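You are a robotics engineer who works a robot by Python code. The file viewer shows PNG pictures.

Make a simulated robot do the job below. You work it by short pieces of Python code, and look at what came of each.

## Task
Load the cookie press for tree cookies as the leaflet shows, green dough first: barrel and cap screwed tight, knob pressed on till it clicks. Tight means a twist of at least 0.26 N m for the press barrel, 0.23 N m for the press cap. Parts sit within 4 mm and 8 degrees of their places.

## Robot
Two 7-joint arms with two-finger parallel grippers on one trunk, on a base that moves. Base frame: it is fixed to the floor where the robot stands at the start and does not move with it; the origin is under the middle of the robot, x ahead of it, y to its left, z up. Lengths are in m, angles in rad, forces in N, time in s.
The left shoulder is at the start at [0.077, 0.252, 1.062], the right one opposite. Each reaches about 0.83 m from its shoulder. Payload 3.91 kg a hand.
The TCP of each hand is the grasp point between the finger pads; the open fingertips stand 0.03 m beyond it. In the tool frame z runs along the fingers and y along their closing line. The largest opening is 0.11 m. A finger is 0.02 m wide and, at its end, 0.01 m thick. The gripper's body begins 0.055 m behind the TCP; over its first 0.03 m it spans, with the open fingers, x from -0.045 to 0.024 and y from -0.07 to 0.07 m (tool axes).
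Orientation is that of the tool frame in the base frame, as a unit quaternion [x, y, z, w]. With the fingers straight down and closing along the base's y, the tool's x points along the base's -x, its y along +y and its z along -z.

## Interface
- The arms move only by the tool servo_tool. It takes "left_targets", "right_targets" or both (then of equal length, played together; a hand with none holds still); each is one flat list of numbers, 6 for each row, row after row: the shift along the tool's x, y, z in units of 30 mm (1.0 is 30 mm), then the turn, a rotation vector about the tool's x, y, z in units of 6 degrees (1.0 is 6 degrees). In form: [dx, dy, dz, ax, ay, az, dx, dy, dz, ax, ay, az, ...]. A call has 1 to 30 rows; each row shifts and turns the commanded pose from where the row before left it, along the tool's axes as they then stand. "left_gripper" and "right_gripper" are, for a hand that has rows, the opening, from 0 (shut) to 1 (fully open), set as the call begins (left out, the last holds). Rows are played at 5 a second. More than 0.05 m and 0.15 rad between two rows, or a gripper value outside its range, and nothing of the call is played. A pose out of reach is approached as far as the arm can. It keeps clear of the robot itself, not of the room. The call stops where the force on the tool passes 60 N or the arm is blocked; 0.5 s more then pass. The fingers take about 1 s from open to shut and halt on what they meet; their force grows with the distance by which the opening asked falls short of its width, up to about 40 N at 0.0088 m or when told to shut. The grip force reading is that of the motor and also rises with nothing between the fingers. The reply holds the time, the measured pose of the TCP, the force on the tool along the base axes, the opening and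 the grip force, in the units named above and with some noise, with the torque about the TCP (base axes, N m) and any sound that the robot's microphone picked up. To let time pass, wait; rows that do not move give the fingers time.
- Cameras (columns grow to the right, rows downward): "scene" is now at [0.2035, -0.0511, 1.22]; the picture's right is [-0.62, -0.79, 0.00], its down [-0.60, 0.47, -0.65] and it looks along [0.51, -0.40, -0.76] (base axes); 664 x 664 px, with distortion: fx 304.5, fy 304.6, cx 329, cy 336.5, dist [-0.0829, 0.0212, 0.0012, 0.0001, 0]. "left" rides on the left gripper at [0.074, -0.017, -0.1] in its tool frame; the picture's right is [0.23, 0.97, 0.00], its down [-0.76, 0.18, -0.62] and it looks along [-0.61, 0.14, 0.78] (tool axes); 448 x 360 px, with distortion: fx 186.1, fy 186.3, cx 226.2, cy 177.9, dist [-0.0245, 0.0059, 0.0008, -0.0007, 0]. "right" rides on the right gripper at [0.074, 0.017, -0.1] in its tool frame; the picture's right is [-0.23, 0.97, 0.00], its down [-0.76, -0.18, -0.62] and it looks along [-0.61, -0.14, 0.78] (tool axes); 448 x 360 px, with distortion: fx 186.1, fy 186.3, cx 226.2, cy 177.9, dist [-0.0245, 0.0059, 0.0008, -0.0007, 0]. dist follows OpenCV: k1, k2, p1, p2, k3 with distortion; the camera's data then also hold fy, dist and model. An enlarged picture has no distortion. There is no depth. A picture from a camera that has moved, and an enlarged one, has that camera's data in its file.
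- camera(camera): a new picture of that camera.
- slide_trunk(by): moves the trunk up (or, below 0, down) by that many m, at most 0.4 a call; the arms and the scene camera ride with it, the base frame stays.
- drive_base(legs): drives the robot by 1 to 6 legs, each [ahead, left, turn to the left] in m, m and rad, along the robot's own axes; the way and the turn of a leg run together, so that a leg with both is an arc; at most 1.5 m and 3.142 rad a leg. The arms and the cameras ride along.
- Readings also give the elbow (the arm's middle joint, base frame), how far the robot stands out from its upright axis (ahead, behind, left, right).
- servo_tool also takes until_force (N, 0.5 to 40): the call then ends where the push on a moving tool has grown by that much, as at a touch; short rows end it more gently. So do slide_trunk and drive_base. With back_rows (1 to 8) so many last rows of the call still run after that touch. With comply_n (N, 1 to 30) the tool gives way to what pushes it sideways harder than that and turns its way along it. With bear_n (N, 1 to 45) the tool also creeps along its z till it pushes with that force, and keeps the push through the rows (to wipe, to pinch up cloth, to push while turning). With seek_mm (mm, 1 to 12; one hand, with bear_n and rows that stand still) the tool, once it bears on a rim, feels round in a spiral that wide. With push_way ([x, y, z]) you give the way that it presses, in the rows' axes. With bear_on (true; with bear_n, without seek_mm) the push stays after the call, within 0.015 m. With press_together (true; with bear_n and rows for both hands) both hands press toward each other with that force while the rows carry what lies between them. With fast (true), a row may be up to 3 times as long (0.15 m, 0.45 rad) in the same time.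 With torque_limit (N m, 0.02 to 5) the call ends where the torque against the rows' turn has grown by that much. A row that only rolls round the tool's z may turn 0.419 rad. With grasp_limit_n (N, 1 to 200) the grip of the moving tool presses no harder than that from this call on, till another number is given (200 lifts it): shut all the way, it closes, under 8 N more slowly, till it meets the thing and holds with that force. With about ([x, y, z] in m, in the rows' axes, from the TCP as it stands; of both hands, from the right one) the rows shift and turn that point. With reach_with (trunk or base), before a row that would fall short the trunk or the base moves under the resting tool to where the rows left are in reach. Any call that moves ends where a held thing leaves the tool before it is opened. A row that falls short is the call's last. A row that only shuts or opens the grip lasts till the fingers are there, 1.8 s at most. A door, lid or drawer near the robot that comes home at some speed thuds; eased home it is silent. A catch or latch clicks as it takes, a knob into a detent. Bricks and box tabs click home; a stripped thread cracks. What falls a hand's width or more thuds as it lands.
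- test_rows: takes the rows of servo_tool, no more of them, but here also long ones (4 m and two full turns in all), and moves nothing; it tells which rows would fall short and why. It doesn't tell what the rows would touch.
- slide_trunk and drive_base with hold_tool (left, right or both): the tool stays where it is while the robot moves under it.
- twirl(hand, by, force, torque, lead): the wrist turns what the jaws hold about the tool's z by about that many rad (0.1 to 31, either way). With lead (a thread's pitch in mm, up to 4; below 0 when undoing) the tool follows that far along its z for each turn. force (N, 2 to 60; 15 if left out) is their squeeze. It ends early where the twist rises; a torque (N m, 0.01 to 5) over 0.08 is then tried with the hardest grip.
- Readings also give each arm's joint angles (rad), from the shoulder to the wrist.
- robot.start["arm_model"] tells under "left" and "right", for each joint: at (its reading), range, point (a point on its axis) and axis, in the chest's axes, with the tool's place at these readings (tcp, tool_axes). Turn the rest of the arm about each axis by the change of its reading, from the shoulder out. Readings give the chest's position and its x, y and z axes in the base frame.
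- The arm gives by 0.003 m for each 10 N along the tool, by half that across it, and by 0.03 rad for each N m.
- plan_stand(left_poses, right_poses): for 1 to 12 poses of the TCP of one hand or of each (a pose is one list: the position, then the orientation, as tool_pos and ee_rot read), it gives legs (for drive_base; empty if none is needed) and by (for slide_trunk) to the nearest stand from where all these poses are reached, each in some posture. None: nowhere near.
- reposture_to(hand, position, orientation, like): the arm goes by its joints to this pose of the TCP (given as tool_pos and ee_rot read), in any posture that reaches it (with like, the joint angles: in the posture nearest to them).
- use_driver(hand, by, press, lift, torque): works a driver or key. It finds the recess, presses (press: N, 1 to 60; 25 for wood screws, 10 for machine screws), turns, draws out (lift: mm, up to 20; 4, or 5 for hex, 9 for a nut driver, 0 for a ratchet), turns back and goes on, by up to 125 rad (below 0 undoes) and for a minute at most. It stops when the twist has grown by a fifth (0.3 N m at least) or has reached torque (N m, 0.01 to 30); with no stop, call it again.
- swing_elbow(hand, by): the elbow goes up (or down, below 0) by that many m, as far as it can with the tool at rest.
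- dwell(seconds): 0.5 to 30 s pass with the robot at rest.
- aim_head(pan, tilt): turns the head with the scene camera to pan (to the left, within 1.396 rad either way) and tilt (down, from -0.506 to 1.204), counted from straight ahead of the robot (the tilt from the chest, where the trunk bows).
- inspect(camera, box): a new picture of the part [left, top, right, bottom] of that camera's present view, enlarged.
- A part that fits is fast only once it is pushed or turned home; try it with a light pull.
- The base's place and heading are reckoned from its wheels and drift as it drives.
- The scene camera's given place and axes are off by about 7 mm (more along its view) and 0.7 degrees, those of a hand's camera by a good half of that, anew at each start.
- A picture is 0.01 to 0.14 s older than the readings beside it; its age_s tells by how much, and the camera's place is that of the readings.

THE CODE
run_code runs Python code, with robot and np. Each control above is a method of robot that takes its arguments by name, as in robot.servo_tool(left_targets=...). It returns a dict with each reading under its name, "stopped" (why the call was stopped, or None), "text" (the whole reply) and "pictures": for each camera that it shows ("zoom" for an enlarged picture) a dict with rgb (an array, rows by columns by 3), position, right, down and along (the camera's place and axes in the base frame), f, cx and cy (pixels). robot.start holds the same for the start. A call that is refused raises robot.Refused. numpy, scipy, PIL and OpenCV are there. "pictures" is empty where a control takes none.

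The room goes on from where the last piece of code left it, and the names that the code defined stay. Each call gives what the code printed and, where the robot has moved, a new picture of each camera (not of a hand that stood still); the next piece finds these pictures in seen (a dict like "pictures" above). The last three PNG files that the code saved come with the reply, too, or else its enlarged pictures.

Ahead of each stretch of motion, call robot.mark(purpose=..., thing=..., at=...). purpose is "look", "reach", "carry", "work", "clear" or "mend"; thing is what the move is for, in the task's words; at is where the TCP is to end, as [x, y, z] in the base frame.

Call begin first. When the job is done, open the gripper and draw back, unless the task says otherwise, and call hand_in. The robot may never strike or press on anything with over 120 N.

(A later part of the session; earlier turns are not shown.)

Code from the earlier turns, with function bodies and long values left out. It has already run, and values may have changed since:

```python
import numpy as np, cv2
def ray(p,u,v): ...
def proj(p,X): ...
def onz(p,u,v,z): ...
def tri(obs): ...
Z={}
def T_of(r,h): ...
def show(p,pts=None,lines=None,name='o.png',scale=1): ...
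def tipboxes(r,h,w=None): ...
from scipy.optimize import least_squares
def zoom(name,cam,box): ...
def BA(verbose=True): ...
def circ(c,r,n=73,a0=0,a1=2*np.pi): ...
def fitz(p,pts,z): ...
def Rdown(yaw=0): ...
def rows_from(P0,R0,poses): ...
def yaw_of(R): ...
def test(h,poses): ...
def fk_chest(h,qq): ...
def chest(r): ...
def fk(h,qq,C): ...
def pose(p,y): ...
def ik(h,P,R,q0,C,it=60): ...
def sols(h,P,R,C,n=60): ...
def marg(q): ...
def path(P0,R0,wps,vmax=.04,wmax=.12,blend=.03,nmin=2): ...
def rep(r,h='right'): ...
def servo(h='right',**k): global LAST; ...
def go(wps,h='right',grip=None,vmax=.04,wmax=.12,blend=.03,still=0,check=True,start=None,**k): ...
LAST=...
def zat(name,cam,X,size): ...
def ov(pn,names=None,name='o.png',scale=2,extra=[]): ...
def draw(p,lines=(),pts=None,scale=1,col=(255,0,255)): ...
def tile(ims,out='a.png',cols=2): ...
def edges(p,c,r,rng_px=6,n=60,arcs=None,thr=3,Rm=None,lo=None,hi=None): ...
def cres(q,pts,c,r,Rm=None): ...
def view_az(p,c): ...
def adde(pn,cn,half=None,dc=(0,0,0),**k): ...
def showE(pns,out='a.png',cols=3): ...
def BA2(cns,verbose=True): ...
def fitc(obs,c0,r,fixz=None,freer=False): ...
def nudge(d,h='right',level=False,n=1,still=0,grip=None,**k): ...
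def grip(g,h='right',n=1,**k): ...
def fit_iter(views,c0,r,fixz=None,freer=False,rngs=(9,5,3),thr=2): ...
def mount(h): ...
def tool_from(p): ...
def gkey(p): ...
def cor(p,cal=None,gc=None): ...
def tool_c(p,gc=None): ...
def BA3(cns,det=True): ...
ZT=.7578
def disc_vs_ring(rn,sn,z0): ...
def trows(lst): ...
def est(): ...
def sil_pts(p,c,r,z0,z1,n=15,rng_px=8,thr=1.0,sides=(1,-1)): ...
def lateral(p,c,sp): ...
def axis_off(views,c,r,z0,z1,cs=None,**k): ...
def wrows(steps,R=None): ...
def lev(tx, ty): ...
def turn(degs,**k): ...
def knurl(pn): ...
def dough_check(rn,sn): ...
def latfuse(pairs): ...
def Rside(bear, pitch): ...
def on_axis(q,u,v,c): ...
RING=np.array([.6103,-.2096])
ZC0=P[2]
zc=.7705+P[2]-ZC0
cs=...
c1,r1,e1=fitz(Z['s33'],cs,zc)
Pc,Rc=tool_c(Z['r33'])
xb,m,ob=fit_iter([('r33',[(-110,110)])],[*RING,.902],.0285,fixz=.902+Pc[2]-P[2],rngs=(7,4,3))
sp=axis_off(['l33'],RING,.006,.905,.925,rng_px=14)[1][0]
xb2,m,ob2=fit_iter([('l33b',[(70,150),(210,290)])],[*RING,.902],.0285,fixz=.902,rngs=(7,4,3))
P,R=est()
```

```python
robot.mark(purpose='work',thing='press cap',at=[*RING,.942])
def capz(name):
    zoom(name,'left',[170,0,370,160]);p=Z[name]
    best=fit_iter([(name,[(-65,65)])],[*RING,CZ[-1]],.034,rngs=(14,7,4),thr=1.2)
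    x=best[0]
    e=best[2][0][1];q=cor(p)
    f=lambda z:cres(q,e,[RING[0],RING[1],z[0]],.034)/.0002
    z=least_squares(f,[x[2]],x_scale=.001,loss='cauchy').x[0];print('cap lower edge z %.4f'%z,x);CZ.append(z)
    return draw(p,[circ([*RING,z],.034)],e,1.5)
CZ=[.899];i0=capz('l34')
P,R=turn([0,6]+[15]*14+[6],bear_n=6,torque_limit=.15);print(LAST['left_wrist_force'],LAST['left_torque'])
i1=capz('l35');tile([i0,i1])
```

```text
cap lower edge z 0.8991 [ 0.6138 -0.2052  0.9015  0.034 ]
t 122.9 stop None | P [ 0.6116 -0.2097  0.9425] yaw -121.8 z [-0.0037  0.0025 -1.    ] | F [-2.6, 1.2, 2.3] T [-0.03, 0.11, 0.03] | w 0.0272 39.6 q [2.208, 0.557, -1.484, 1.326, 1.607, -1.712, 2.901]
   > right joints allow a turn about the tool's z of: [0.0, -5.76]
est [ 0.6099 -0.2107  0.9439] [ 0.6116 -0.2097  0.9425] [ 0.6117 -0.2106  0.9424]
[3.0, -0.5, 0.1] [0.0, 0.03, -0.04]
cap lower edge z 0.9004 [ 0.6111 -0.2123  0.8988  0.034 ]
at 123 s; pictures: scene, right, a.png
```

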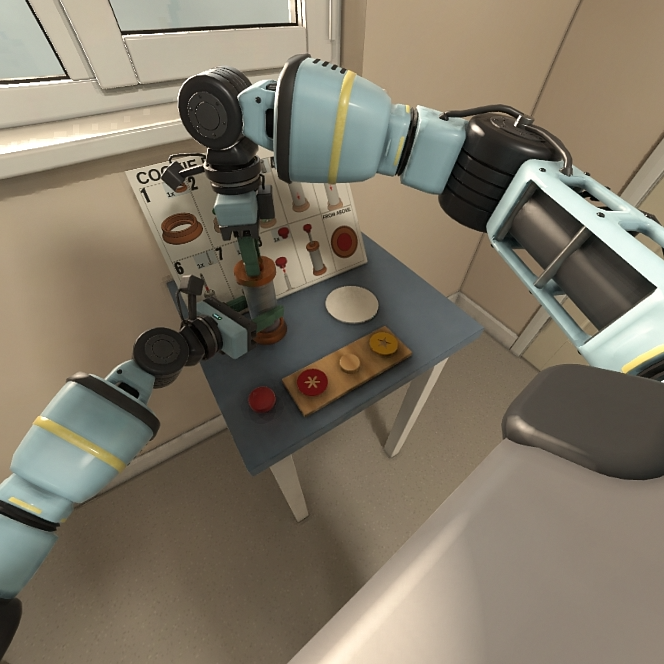

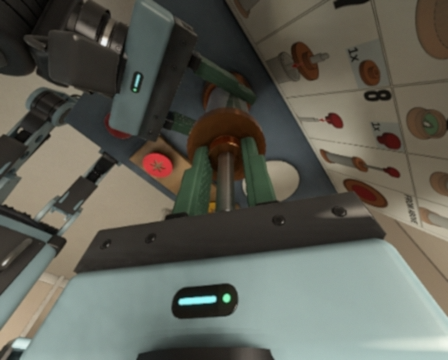

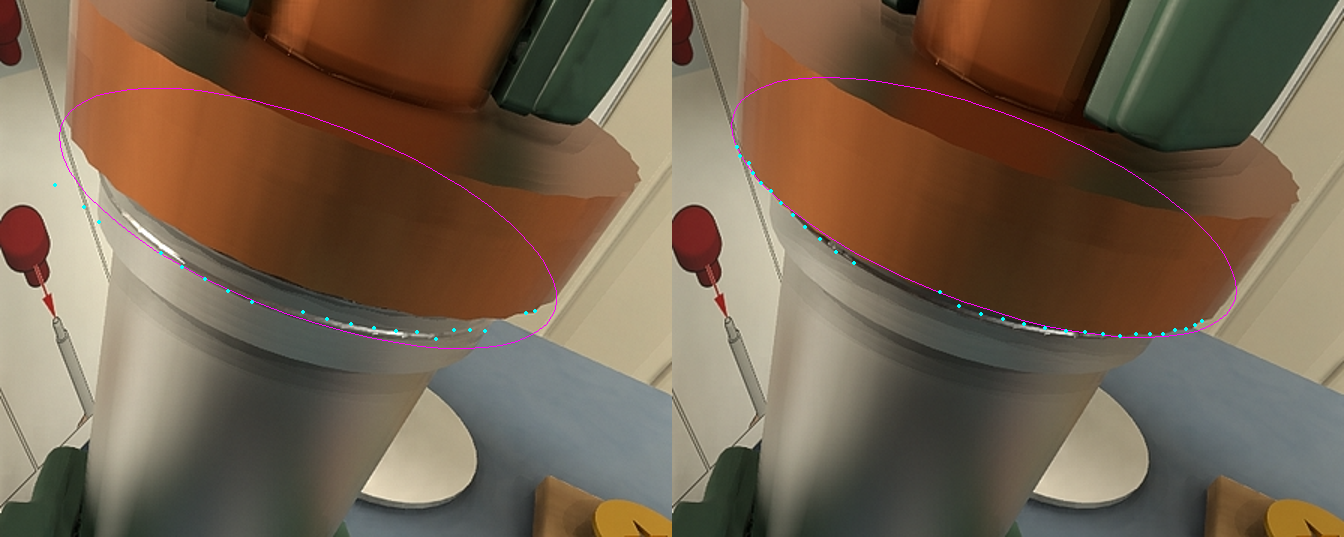

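```python
servo(right_targets=wrows([[-.0008,.0003,.003]]),right_gripper=.38)
servo(right_targets=trows([[0,0,0,0,0,-12]]+[[0,0,0,0,0,-23]]*12+[[0,0,0,0,0,-14]]))
P,R=est()
def boss(name,zb):
    zat(name,'right',[*RING,.92],120);Pc,Rc=tool_c(Z[name]);dz=P[2]-zb
    x,m,o=fit_iter([(name,[(-75,75)])],Pc+Rc@[0,0,dz+.012],.034,fixz=Pc[2]-dz-.012,rngs=(10,5,3));print('cap rim',x,m,'tool',Rc.T@(x[:3]-Pc),'world',x[:2]-Pc[:2])
    return draw(Z[name],[circ(x[:3],.034),circ(x[:3]+[0,0,.012],.0149)],o[0][1],1.5)
i0=boss('r36',.922);zat('s36','scene',[*RING,.95],110);tile([i0,draw(Z['s36'],[circ([*RING,.922],.015),circ([*RING,.910],.034)]+tipboxes(LAST,'right'))])
```

```text
t 123.5 stop None | P [ 0.6105 -0.2108  0.9438] yaw -121.8 z [-0.0037  0.0025 -1.    ] | F [1.0, -0.5, 0.7] T [-0.02, 0.0, 0.01] | w 0.0421 0.0 q [2.21, 0.559, -1.482, 1.332, 1.607, -1.714, 2.902]
   > right joints allow a turn about the tool's z of: [0.0, -5.76]
t 126.7 stop None | P [ 0.6107 -0.2109  0.9433] yaw -179.8 z [-0.002  0.004 -1.   ] | F [-0.3, 0.2, 0.4] T [0.04, 0.04, -0.03] | w 0.0421 0.0 q [2.178, 0.56, -1.442, 1.339, 1.58, -1.73, -2.365]
   > right joints allow a turn about the tool's z of: [5.236, -0.524]
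est [ 0.6094 -0.2106  0.9454] [ 0.6107 -0.2109  0.9433] [ 0.6088 -0.2101  0.9438]
cap rim [ 0.6098 -0.2093  0.9113  0.034 ] 0.17345073744543263 tool [ 0.0004 -0.0012  0.0342] world [0.0004 0.0013]
at 127 s; pictures: scene, right, a.png
```

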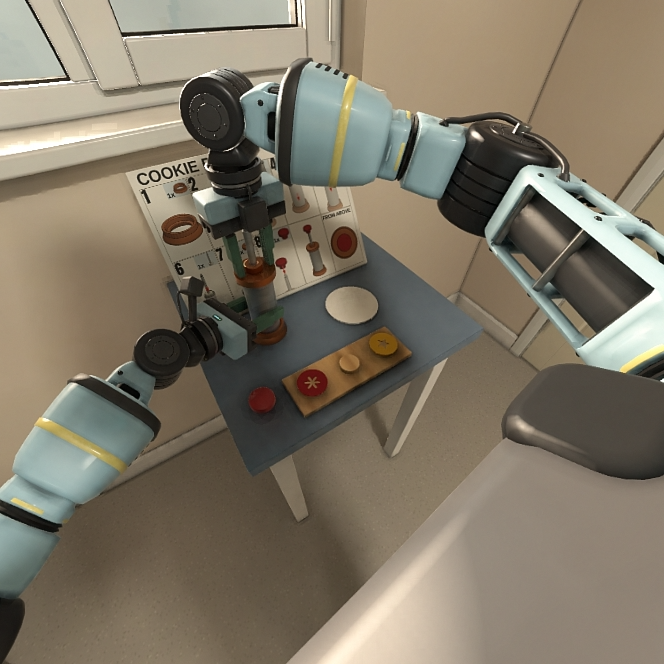

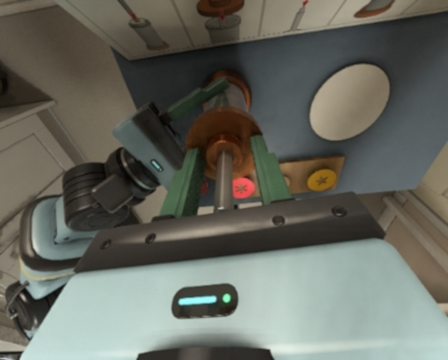

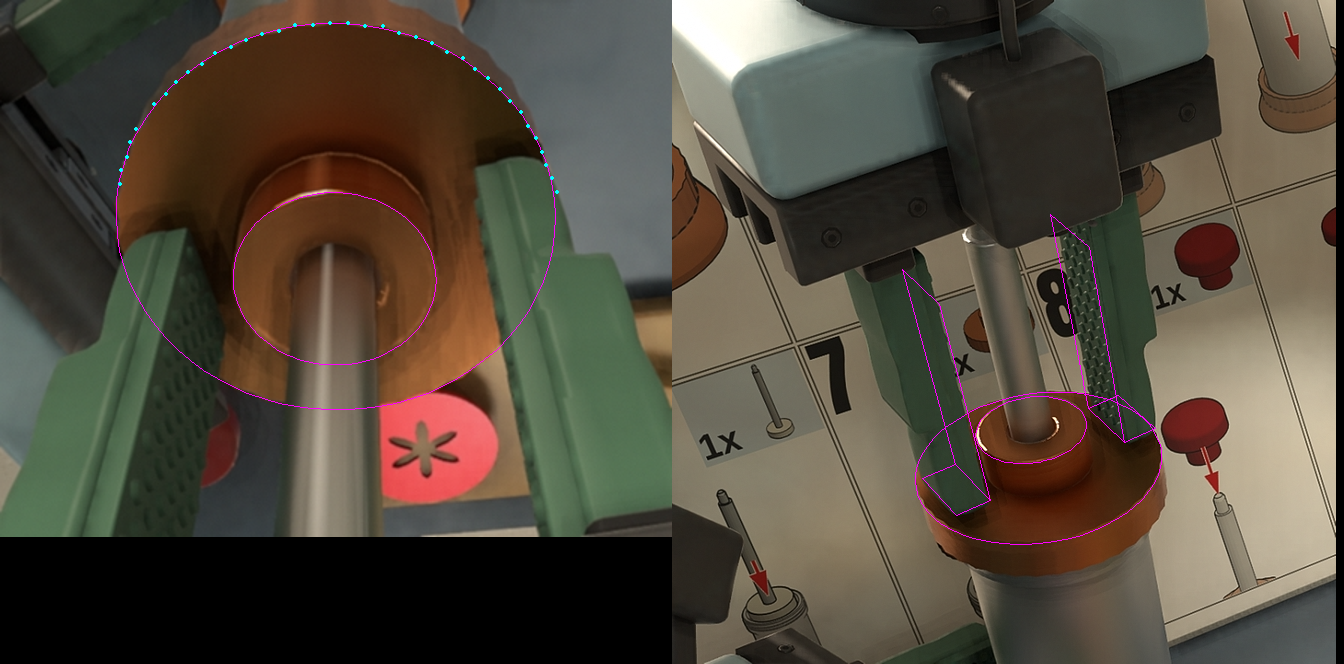

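```python
servo(right_targets=trows([[.0005,-.0009,0]]),right_gripper=0)
P,R=turn([0,7]+[14]*20+[7],bear_n=4,torque_limit=.13);print(LAST['left_wrist_force'],LAST['left_torque'])
zoom('l37','left',[170,0,370,160]);zat('s37','scene',[*RING,.95],110)
```

```text
t 127.4 stop None | P [ 0.6105 -0.2103  0.943 ] yaw -179.9 z [ 0.006  0.    -1.   ] | F [1.4, -1.3, 0.0] T [-0.04, -0.04, 0.0] | w 0.0287 40.4 q [2.178, 0.559, -1.442, 1.34, 1.573, -1.728, -2.358]
   > right joints allow a turn about the tool's z of: [5.236, -0.524]
t 132.4 stop None | P [ 0.6102 -0.2103  0.9415] yaw -114.0 z [ 0.  0. -1.] | F [0.1, -1.6, 4.2] T [0.01, 0.07, 0.05] | w 0.0287 40.0 q [1.983, 0.506, -1.112, 1.335, 1.344, -1.911, 2.749]
   > right joints allow a turn about the tool's z of: [0.175, -5.76]
est [ 0.6105 -0.2083  0.9415] [ 0.6102 -0.2103  0.9415] [ 0.6101 -0.2094  0.9417]
[-0.4, 0.1, 0.0] [-0.17, -0.07, 0.05]
at 132 s; pictures: scene, right, 359_zoom.png, 361_zoom.png
```

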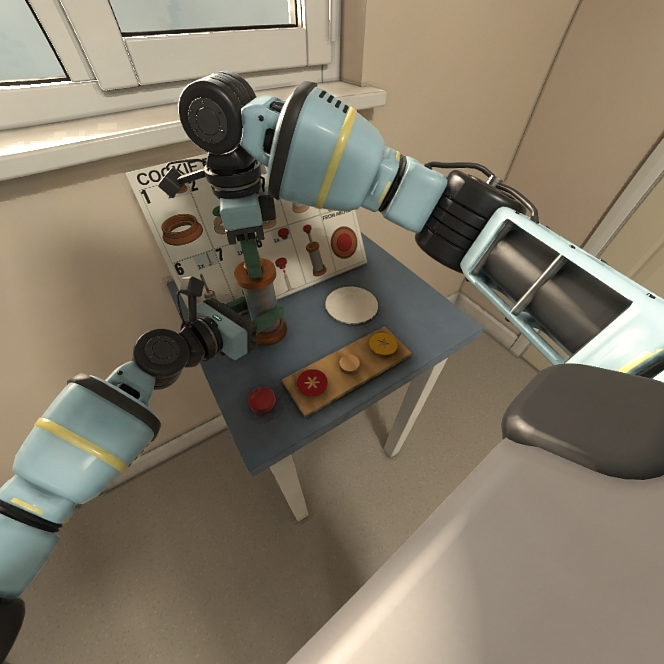

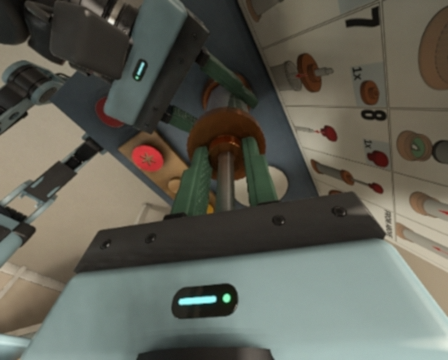

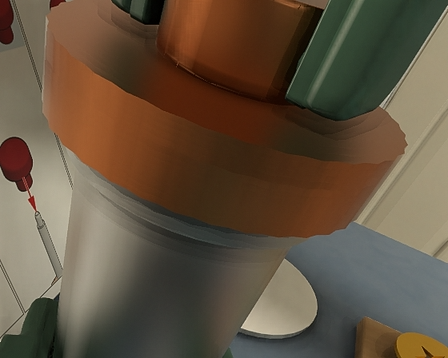

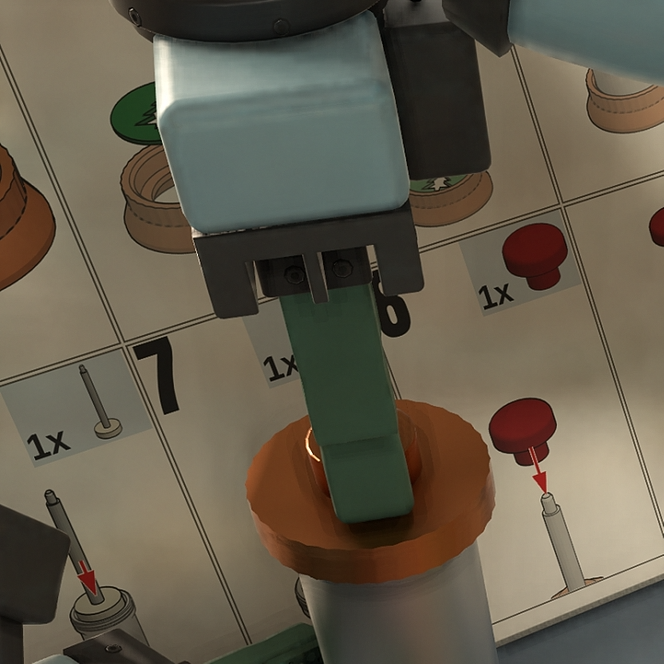

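```python
servo(right_targets=wrows([[0,0,.0025]]),right_gripper=.38)
servo(right_targets=trows([[0,0,0,0,0,-11]]+[[0,0,0,0,0,-22.75]]*12+[[0,0,0,0,0,-12]]))
P,R=est()
i0=boss('r38',.9197);zat('s38','scene',[*RING,.95],110);tile([i0,draw(Z['s38'],[circ([*RING,.9197],.015),circ([*RING,.9077],.034)]+tipboxes(LAST,'right'))])
```

```text
t 133.2 stop None | P [ 0.6104 -0.2095  0.9423] yaw -114.1 z [ 0.  0. -1.] | F [0.7, -0.1, -0.5] T [0.01, -0.01, 0.0] | w 0.0416 0.0 q [2.005, 0.513, -1.145, 1.337, 1.37, -1.895, 2.756]
   > right joints allow a turn about the tool's z of: [0.175, -5.76]
t 136.5 stop None | P [ 0.6101 -0.2099  0.9422] yaw -177.5 z [ 0.004  -0.0019 -1.    ] | F [0.1, 0.0, 0.1] T [0.01, -0.01, 0.01] | w 0.0416 0.1 q [2.112, 0.55, -1.353, 1.34, 1.508, -1.772, -2.403]
   > right joints allow a turn about the tool's z of: [5.411, -0.524]
est [ 0.6088 -0.2087  0.9428] [ 0.6101 -0.2099  0.9422] [ 0.6094 -0.2096  0.9412]
cap rim [ 0.6089 -0.2086  0.9084  0.034 ] 0.12538514923106742 tool [-0.0001 -0.0001  0.0344] world [0.0001 0.0001]
at 136 s; pictures: scene, right, a.png
```

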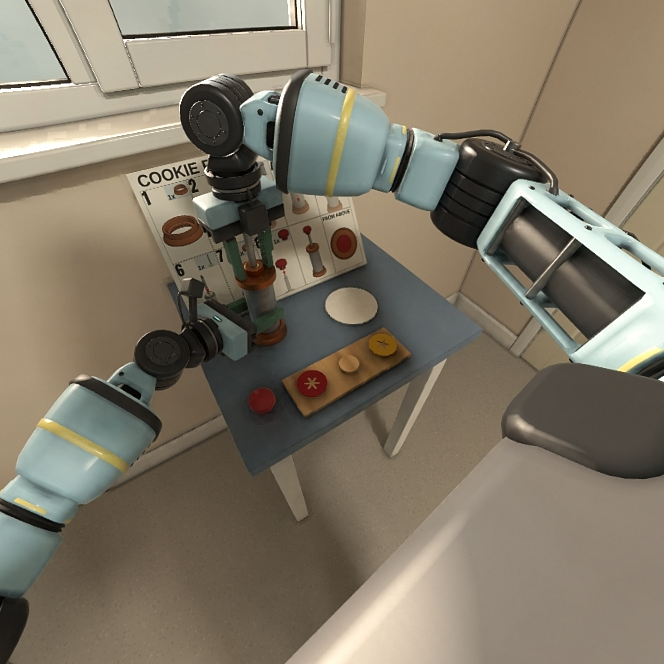

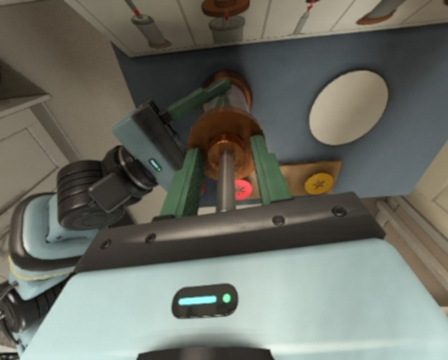

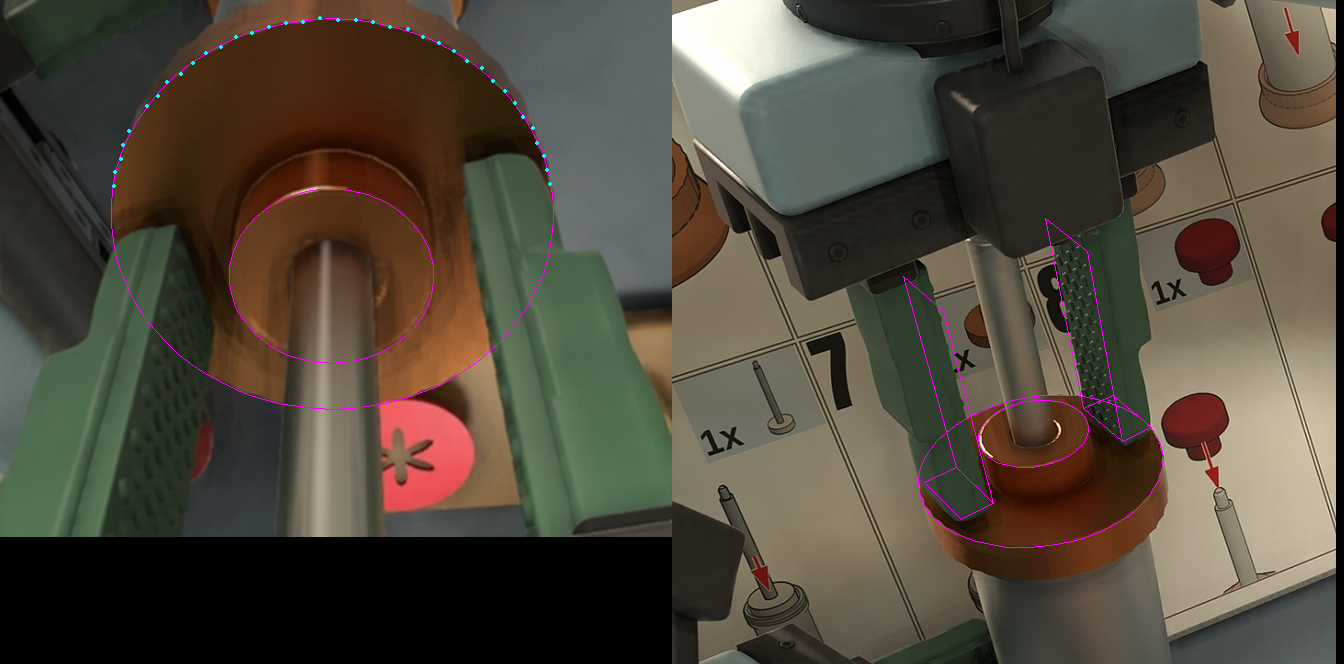

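```python
grip(0)
P,R=turn([0,5]+[10]*25+[5],bear_n=3,torque_limit=.13);print(LAST['left_wrist_force'],LAST['left_torque'])
zoom('l39','left',[170,0,370,160]);zat('s39','scene',[*RING,.88],150)
```

```text
t 137.2 stop None | P [ 0.6102 -0.2107  0.9412] yaw -177.8 z [ 0.004   0.0001 -1.    ] | F [-0.8, -0.8, 0.8] T [-0.05, -0.03, -0.01] | w 0.0285 40.4 q [2.112, 0.55, -1.351, 1.34, 1.508, -1.772, -2.398]
   > right joints allow a turn about the tool's z of: [5.411, -0.524]
t 142.3 stop stopped in row 22 (right hand): the torque grew by the amount asked; the commanded pose is now the measured one | P [ 0.611  -0.2095  0.9405] yaw -14.1 z [-0.0002 -0.002  -1.    ] | F [0.2, 0.2, 1.2] T [-0.02, -0.03, -0.21] | w 0.0271 40.2 q [1.967, 0.504, -1.103, 1.337, 1.332, -1.911, 1.005]
   > right joints allow a turn about the tool's z of: [1.92, -4.014]
   > stopped in row 22 (right hand): the torque grew by the amount asked; the commanded pose is now the measured one
est [ 0.6092 -0.2092  0.9407] [ 0.611  -0.2095  0.9405] [ 0.6097 -0.2094  0.9403]
[-0.6, 0.2, -0.5] [0.16, 0.07, 0.15]
at 142 s; pictures: scene, right, 374_zoom.png, 376_zoom.png
```

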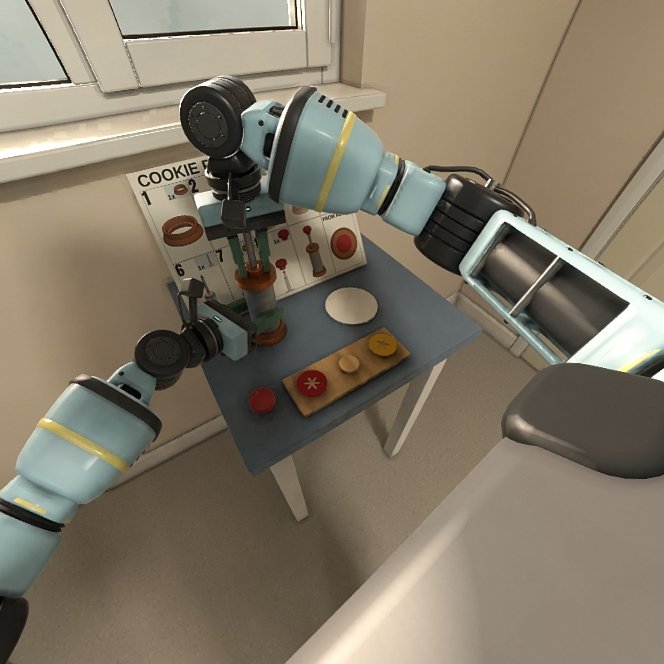

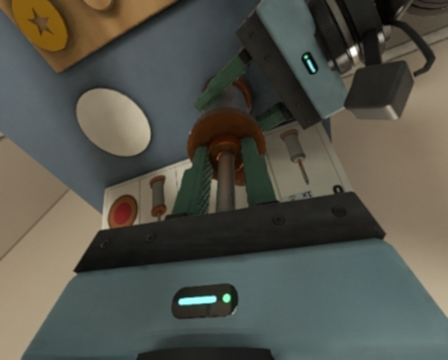

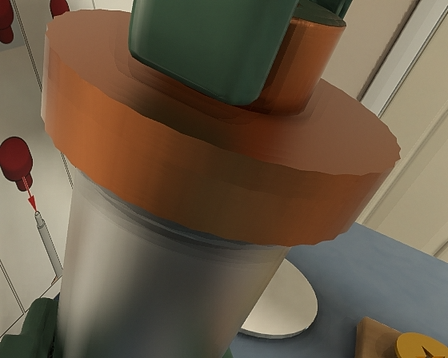

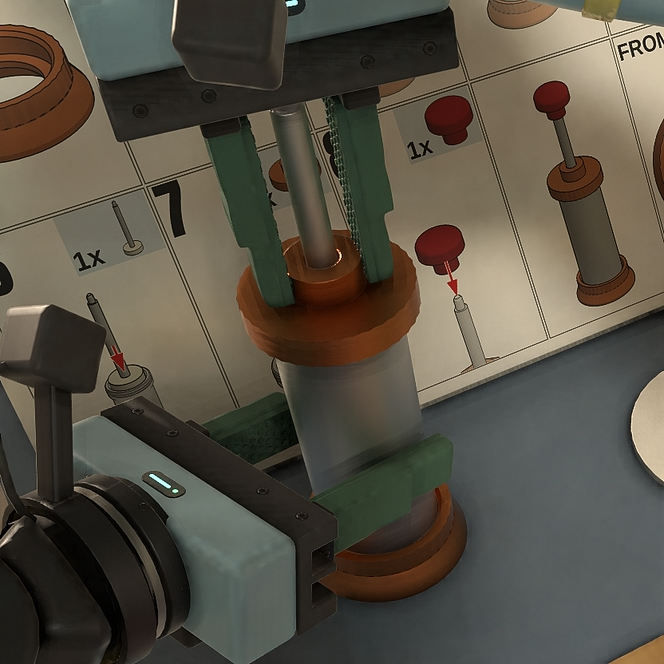

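```python
for i in range(8):
    r=servo(right_targets=trows([[0,0,0,0,0,2.5]]*2))
    tz=r['right_torque'][2];print('   left',r['left_torque'],r['left_wrist_force'])
    if tz>.32 or r['stopped']: break
zoom('l40','left',[170,0,370,160]);zat('s40','scene',[*RING,.88],150)
```

```text
t 142.9 stop None | P [ 0.6108 -0.2092  0.9404] yaw -18.1 z [-0.0003 -0.002  -1.    ] | F [0.2, -1.0, 1.6] T [-0.03, 0.01, 0.27] | w 0.0271 39.5 q [2.0, 0.518, -1.166, 1.337, 1.377, -1.876, 1.082]
   > right joints allow a turn about the tool's z of: [1.92, -4.014]
   left [0.01, -0.08, -0.23] [2.3, 0.8, 0.4]
t 143.7 stop None | P [ 0.6109 -0.2092  0.9404] yaw -22.8 z [-0.0024 -0.0016 -1.    ] | F [-1.2, -1.1, 0.5] T [-0.02, -0.03, 0.32] | w 0.0271 40.1 q [2.051, 0.532, -1.239, 1.337, 1.435, -1.84, 1.176]
   > right joints allow a turn about the tool's z of: [1.745, -4.189]
   left [-0.01, 0.04, -0.34] [2.6, 0.0, 0.1]
t 144.5 stop None | P [ 0.6111 -0.209   0.9405] yaw -28.0 z [-0.0049 -0.0029 -1.    ] | F [-1.6, -1.2, 0.7] T [-0.04, 0.03, 0.4] | w 0.0271 40.5 q [2.077, 0.538, -1.295, 1.332, 1.47, -1.808, 1.265]
   > right joints allow a turn about the tool's z of: [1.745, -4.189]
   left [0.03, 0.03, -0.39] [1.1, 2.1, 0.8]
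at 145 s; pictures: scene, right, 381_zoom.png, 383_zoom.png
```

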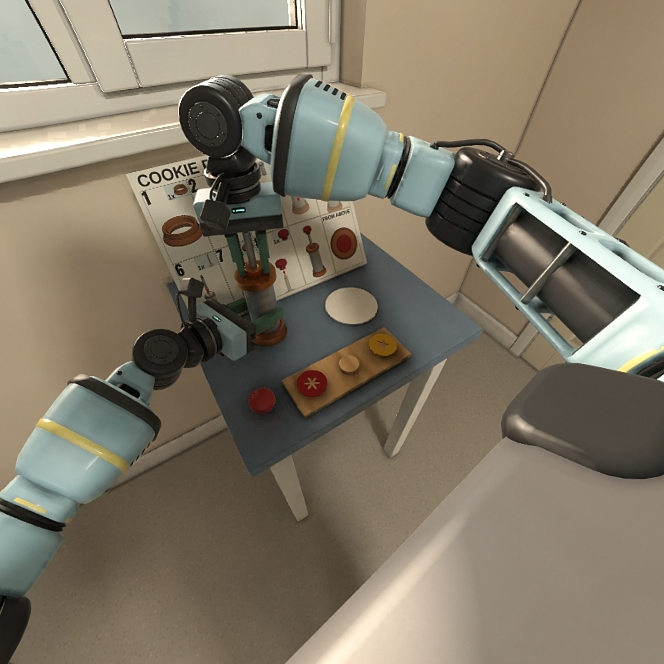

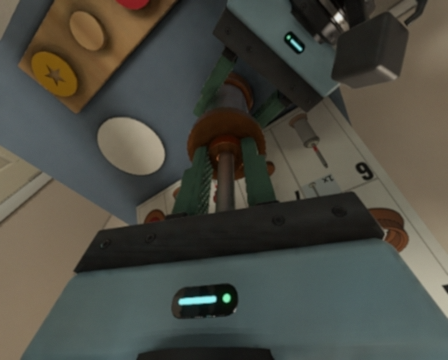

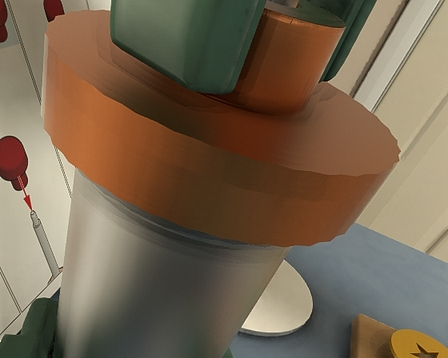

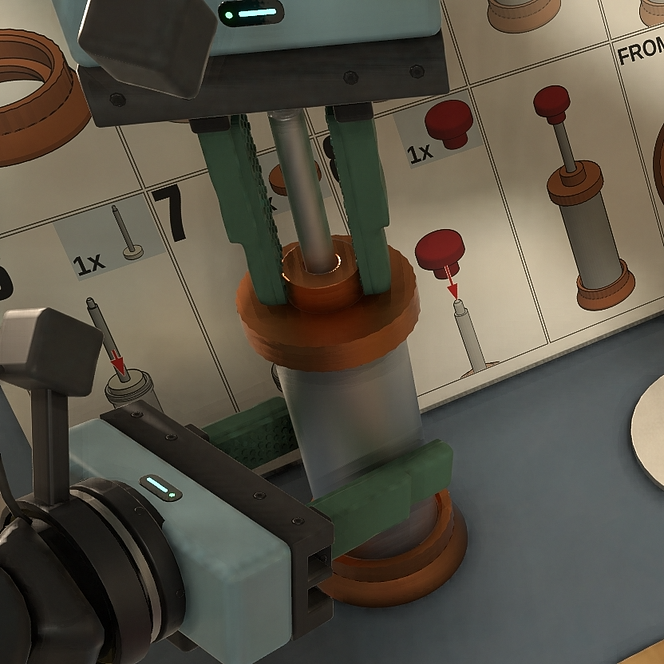

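```python
xk,m,ok=fit_iter([('r26k',[(95,265)]),('s26',[(95,265)]),('l_a',[(95,265)]),('r1_pl',[(95,265)]),('l_side',[(95,265)])],[.472,-.119,.782],.021,freer=True,rngs=(10,5,3));print('knob',xk,m)
KN=xk[:2].copy()
assert np.linalg.norm(KN-[.472,-.119])<.004
robot.mark(purpose='clear',thing='press cap',at=[*RING,1.045])
servo(right_targets=[0.]*6,left_targets=[0.]*6,right_gripper=.56,left_gripper=.75)
P,R=est();Pl,Rl=T_of(LAST,'left')
pr=path(P,R,[(np.array([P[0],P[1],1.05]),Rdown(-20)),(np.array([*KN,1.04]),Rdown(45)),(np.array([*KN,.90]),Rdown(60)),(np.array([*KN,.825]),Rdown(60))],vmax=.035,blend=.025)
pl=path(Pl,Rl,[(Pl-.10*Rl[:,2],Rl),(np.array([.535,.07,.90]),Rl)],vmax=.04)
rr=rows_from(P,R,pr)+[0.]*6;rl=rows_from(Pl,Rl,pl);rl+=[0.]*(len(rr)-len(rl));print(len(pr),len(pl))
t=robot.test_rows(right_targets=rr,left_targets=rl)['text'];print(t)
if 'every row is in reach' in t:
    robot.mark(purpose='reach',thing='knob',at=[*KN,.825])
    servo(right_targets=rr,left_targets=rl);rep(LAST,'left')
    P,R=est()
    zat('r41','right',[*KN,.78],110);zat('s41','scene',[*KN,.78],80);zat('s41b','scene',[*RING,.88],170)
```

```text
knob [ 0.4714 -0.1189  0.7846  0.0203] 0.14102516740585092
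t 145.3 stop None | P [ 0.6098 -0.2081  0.9411] yaw -28.4 z [-0.0024 -0.0014 -1.    ] | F [-0.6, 0.2, 0.3] T [0.03, -0.02, 0.01] | w 0.0621 0.0 q [2.079, 0.538, -1.293, 1.332, 1.47, -1.81, 1.272]
   > left joints allow a turn about the tool's z of: [5.061, -1.396]
   > right joints allow a turn about the tool's z of: [1.745, -4.189]
est [ 0.6089 -0.2103  0.9423] [ 0.6098 -0.2081  0.9411] [ 0.6108 -0.2092  0.942 ]
21 9
every row is in reach
t 149.9 stop None | P [ 0.4716 -0.1176  0.822 ] yaw 59.6 z [ 0.0045  0.0003 -1.    ] | F [0.3, -0.3, -0.2] T [0.03, 0.02, -0.02] | w 0.0621 0.2 q [2.039, 0.576, -1.618, 1.906, 1.461, -1.504, 0.293]
   > left joints allow a turn about the tool's z of: [5.411, -1.396]
   > right joints allow a turn about the tool's z of: [2.618, -3.142]
t 149.9 stop None | P [0.5339 0.0708 0.8977] yaw 104.7 z [ 0.2439 -0.9345 -0.2593] | F [0.2, -0.3, -0.3] T [0.01, -0.03, 0.01] | w 0.082 0.0 q [1.588, 0.852, -1.227, 1.878, 2.086, -0.456, 2.232]
   > left joints allow a turn about the tool's z of: [5.411, -1.396]
   > right joints allow a turn about the tool's z of: [2.618, -3.142]
est [ 0.4706 -0.1166  0.8228] [ 0.4716 -0.1176  0.822 ] [ 0.4719 -0.1185  0.8229]
at 150 s; pictures: scene, right, left, 391_zoom.png, 393_zoom.png, 395_zoom.png
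```

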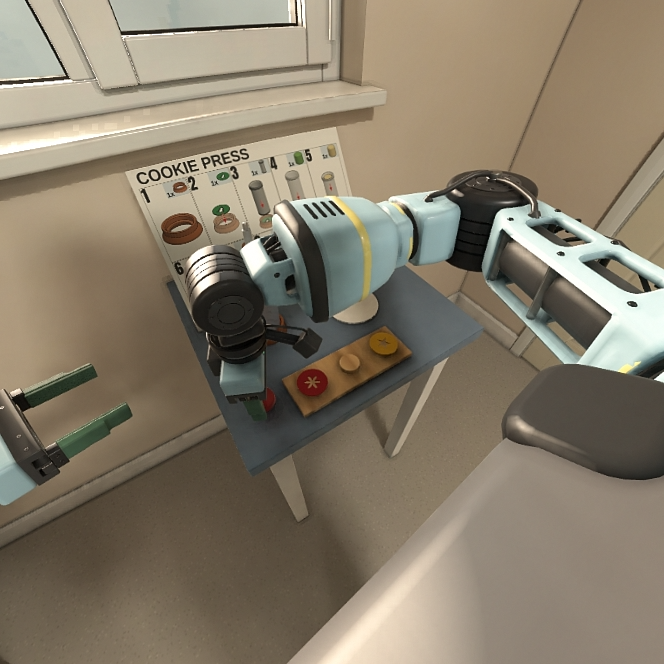

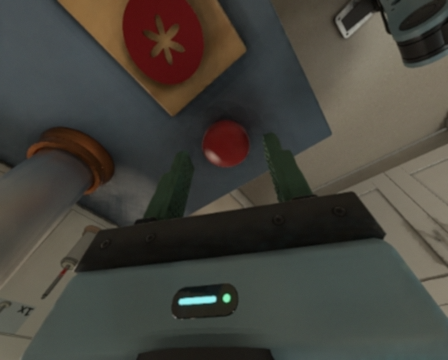

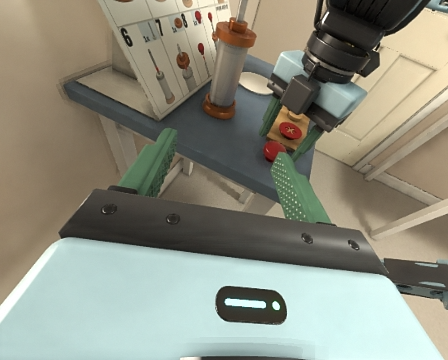

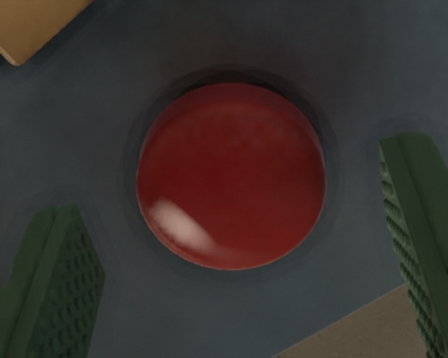

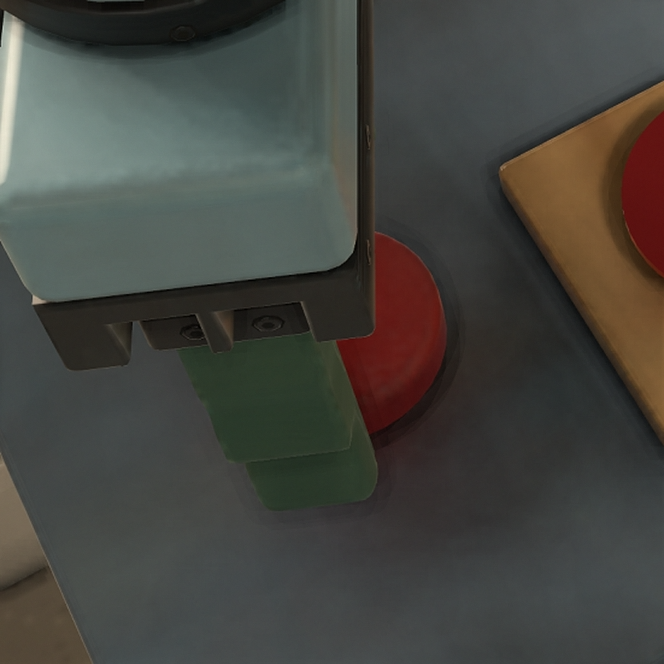

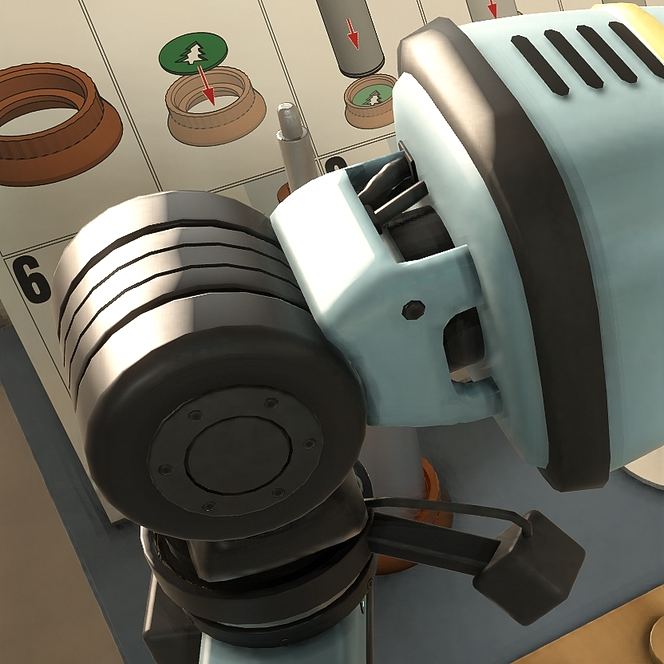

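```python
zat('l41','left',[*KN,.775],75);zat('l41b','left',[*RING,.86],170)
Pc,Rc=tool_c(Z['r41'])
for zz in(.782,.7846):
    xk,m,ok=fit_iter([('r41',[(90,270)])],[*KN,zz],.0205,fixz=zz+Pc[2]-P[2],freer=True,rngs=(14,6,3));print(xk,m,Rc.T@(xk[:3]-Pc))
L=[circ([*KN,.7846],.0203),circ([*KN,.772],.021),circ([*KN,ZT],.011)]
tile([draw(Z['l41'],L,None,1.5),draw(Z['l41b'],[],None,1.5),draw(Z['r41'],[circ(xk[:3],xk[3]),circ(xk[:3]-[0,0,.012],.021)],ok[0][1],1.5),draw(Z['s26'],L)])
print(on_axis(cor(Z['s41b']),285,107,RING))
```

```text
[ 0.4721 -0.1165  0.7822  0.0207] 0.05960988368789016 [-0.0009 -0.0011  0.0406]
[ 0.4711 -0.1175  0.7848  0.0203] 0.048762641147503095 [ 0.0006 -0.0007  0.038 ]
[ 0.6104 -0.2092  0.9914]
at 150 s; pictures: a.png
```

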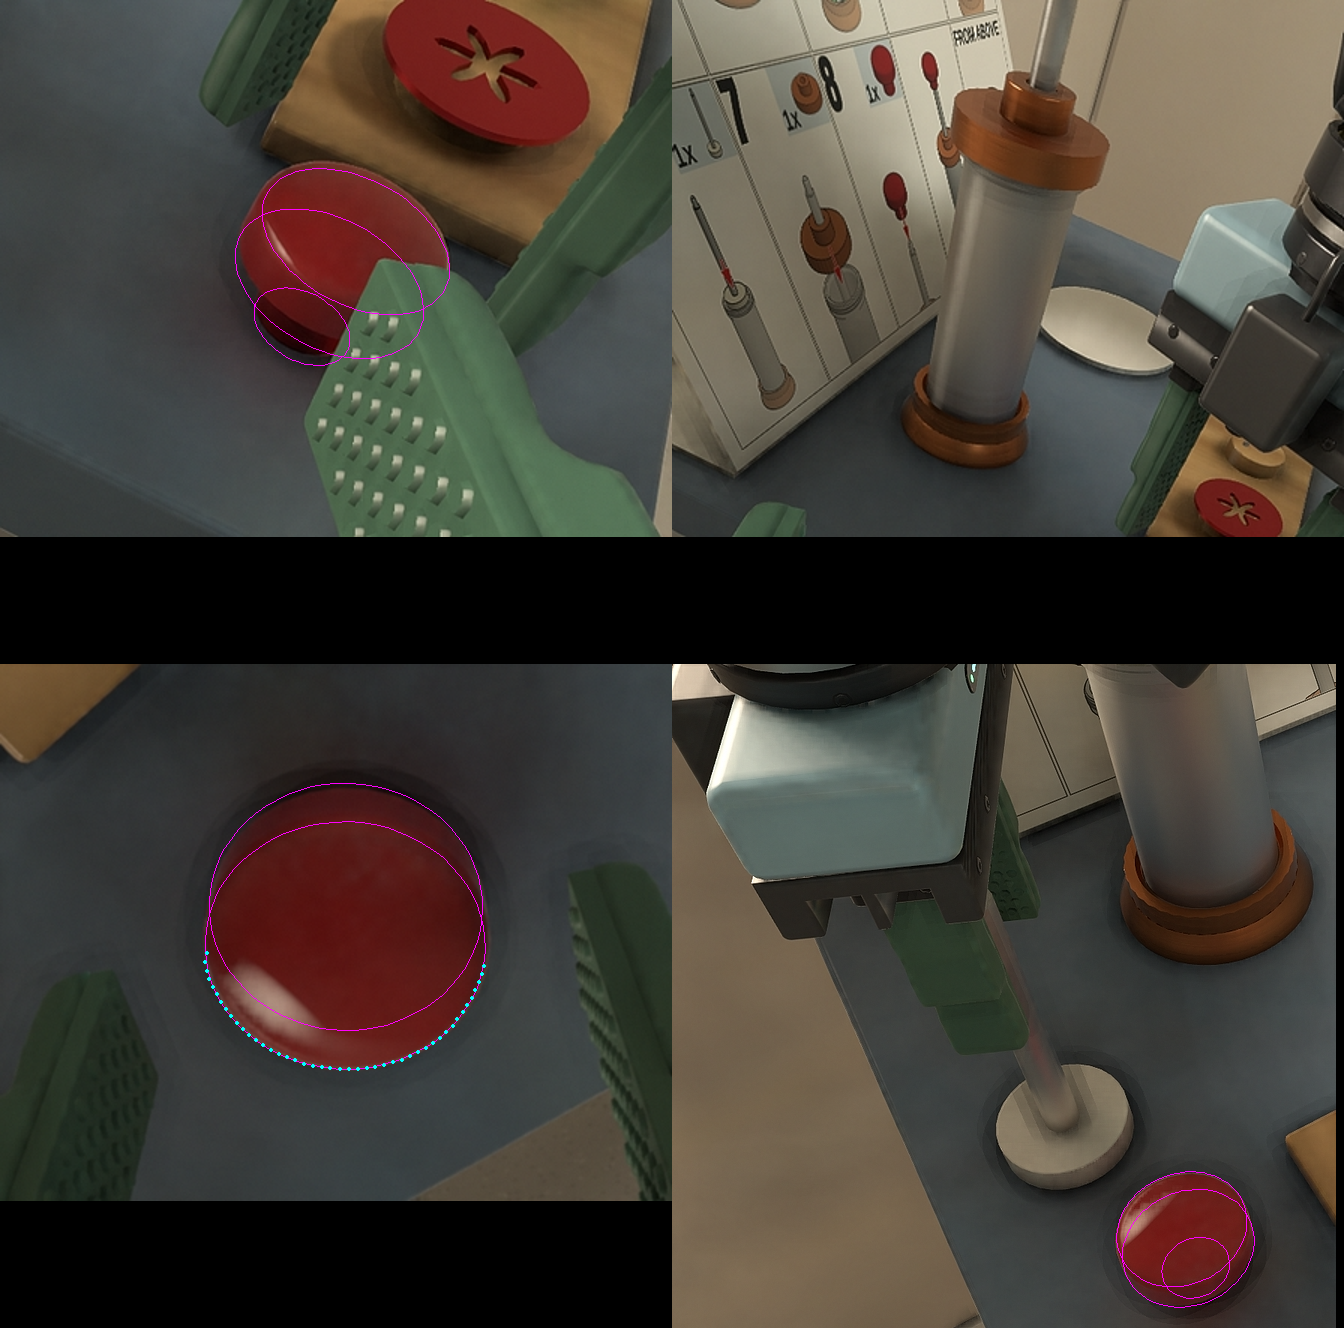

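```python
robot.mark(purpose='reach',thing='knob',at=[*KN,.7985])
servo(right_targets=trows([[.0003,-.0005,.009],[0,0,.010],[0,0,.005],[0,0,0]]),right_gripper=.47)
grip(0,grasp_limit_n=200)
P,R=est();ZK0=P[2];Rk0=R
zat('r42','right',[*KN,.78],110);Pc,Rc=tool_c(Z['r42'])
xk,m,ok=fit_iter([('r42',[(110,250)])],Pc+Rc@[0,0,P[2]-.7846],.0203,fixz=.7846+Pc[2]-P[2],rngs=(10,6,3));KT=Rc.T@(xk[:3]-Pc);print(xk,m,KT)
robot.mark(purpose='carry',thing='knob',at=[*RING,1.04])
zt=P[2]+(.9920+.006-ZT)
go([([P[0],P[1],zt+.014],60),([*RING,zt+.014],60),([*RING,zt],60)],start=(P,R),vmax=.035,blend=.045,still=2)
P,R=est()
zat('r43','right',[*RING,.99],120);zat('s43','scene',[*RING,.995],70);zat('l43','left',[*RING,.99],75)
```

```text
t 150.9 stop None | P [ 0.4735 -0.1191  0.8009] yaw 59.6 z [ 0.0045  0.0003 -1.    ] | F [-0.5, 0.8, -0.9] T [-0.02, -0.01, 0.0] | w 0.052 0.1 q [1.998, 0.574, -1.637, 1.888, 1.415, -1.475, 0.284]
   > right joints allow a turn about the tool's z of: [2.793, -3.316]
t 151.9 stop None | P [ 0.4734 -0.1193  0.8006] yaw 59.6 z [ 0.0055 -0.0015 -1.    ] | F [0.6, 0.1, 0.2] T [0.02, -0.01, -0.03] | w 0.04 40.0 q [1.997, 0.574, -1.637, 1.888, 1.415, -1.475, 0.284]
   > right joints allow a turn about the tool's z of: [2.793, -3.316]
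est [ 0.4722 -0.119   0.8   ] [ 0.4734 -0.1193  0.8006] [ 0.4732 -0.1199  0.7995]
[ 0.4731 -0.1187  0.7846  0.0203] 0.035959999919483635 [-0.0008 -0.0005  0.0154]
t 155.2 stop None | P [ 0.6105 -0.2095  1.0388] yaw 60.2 z [-0.0003  0.0045 -1.    ] | F [0.9, -0.5, -0.2] T [0.02, -0.02, 0.02] | w 0.04 39.7 q [2.456, 0.504, -1.59, 1.21, 1.792, -1.792, -0.321]
   > right joints allow a turn about the tool's z of: [3.316, -2.618]
est [ 0.6088 -0.2097  1.0399] [ 0.6105 -0.2095  1.0388] [ 0.6104 -0.2092  1.0404]
at 155 s; pictures: scene, right, 410_zoom.png, 412_zoom.png, 414_zoom.png
```

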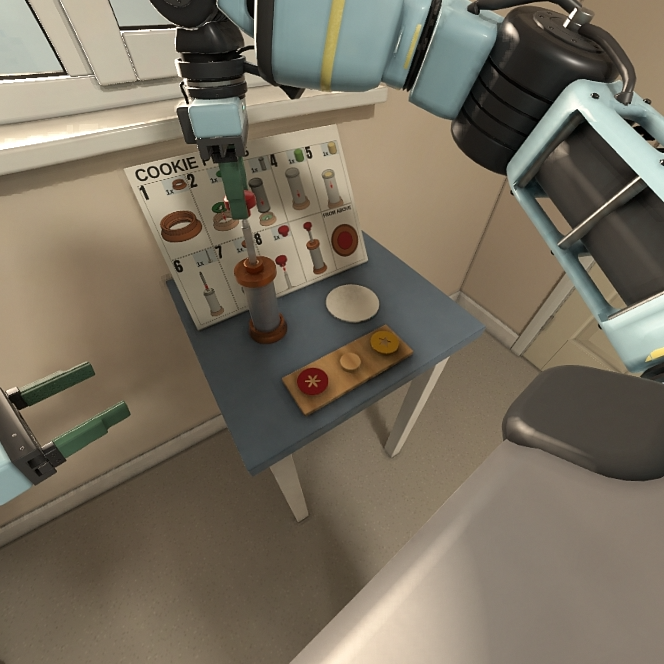

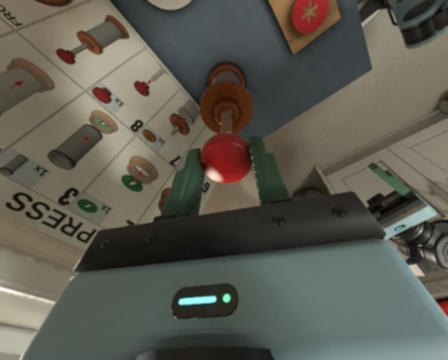

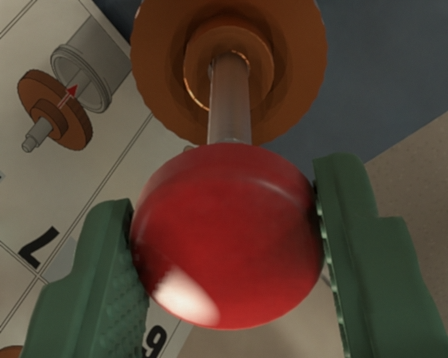

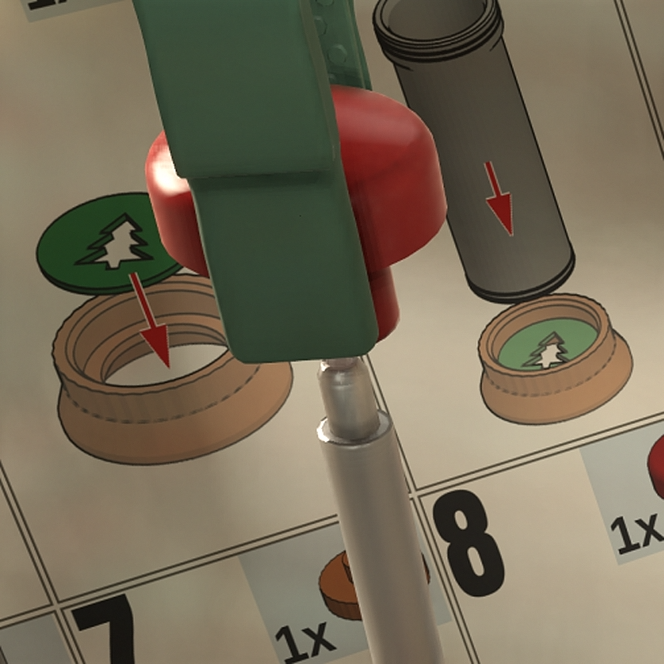

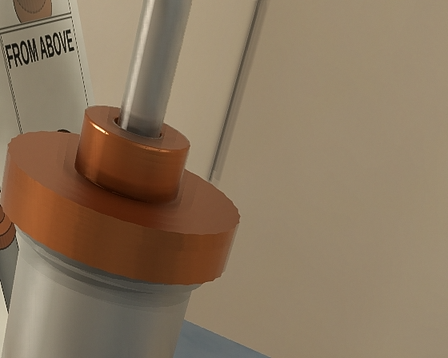

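```python
zk=P[2]-ZK0
print('knob head z',.773+zk,.785+zk)
def lat_of(pn,r,z0,z1,c,g=8):
    sp=sil_pts(Z[pn],c,r,z0,z1,rng_px=g);res,n=lateral(Z[pn],np.array(RING),sp);m1,m2=np.median(res[1][:,1]),np.median(res[-1][:,1])
    print(pn,'n',n,'lat %.2f rad %.2f'%((m1+m2)/2e-3,abs(m1-m2)/2e-3),'sd %.2f %.2f'%(res[1][:,1].std()*1e3,res[-1][:,1].std()*1e3));return (m1+m2)/2,n,sp[:,2:]
a1,n1,s1=lat_of('s43',.021,.775+zk,.781+zk,RING,12)
a2,_,s2=lat_of('s43',.006,.962,.979,RING,7)
Pc,Rc=tool_c(Z['r43'])
xk,m,ok=fit_iter([('r43',[(110,250)])],Pc+Rc@KT,.0203,fixz=Pc[2]-KT[2],rngs=(10,6,3));print(xk,m,Rc.T@(xk[:3]-Pc))
b2,n2,s3=lat_of('r43',.006,.945,.972,RING,8);b1=(xk[:2]-RING)@n2
print('knob-rod',np.linalg.solve([n1,n2],[a1-a2,b1-b2]),a1-a2,b1-b2)
tile([draw(Z['r43'],[circ(xk[:3],.0203)],np.r_[ok[0][1],s3],2),draw(Z['s43'],[],np.r_[s1,s2],1.08)])
```

```text
knob head z 1.0126572815570791 1.0246572815570791
s43 n [0.3646 0.9312] lat 0.27 rad 21.05 sd 0.01 0.01
s43 n [0.3646 0.9312] lat -0.78 rad 6.02 sd 0.20 0.13
[ 0.6089 -0.2094  1.0244  0.0203] 0.09791304586560592 [-0.0003  0.0001  0.0154]
r43 n [-0.7237  0.6901] lat 1.08 rad 6.18 sd 0.86 0.06
knob-rod [0.0007 0.0009] 0.001048947387974961 0.00011849485027317719
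at 155 s; pictures: a.png
```

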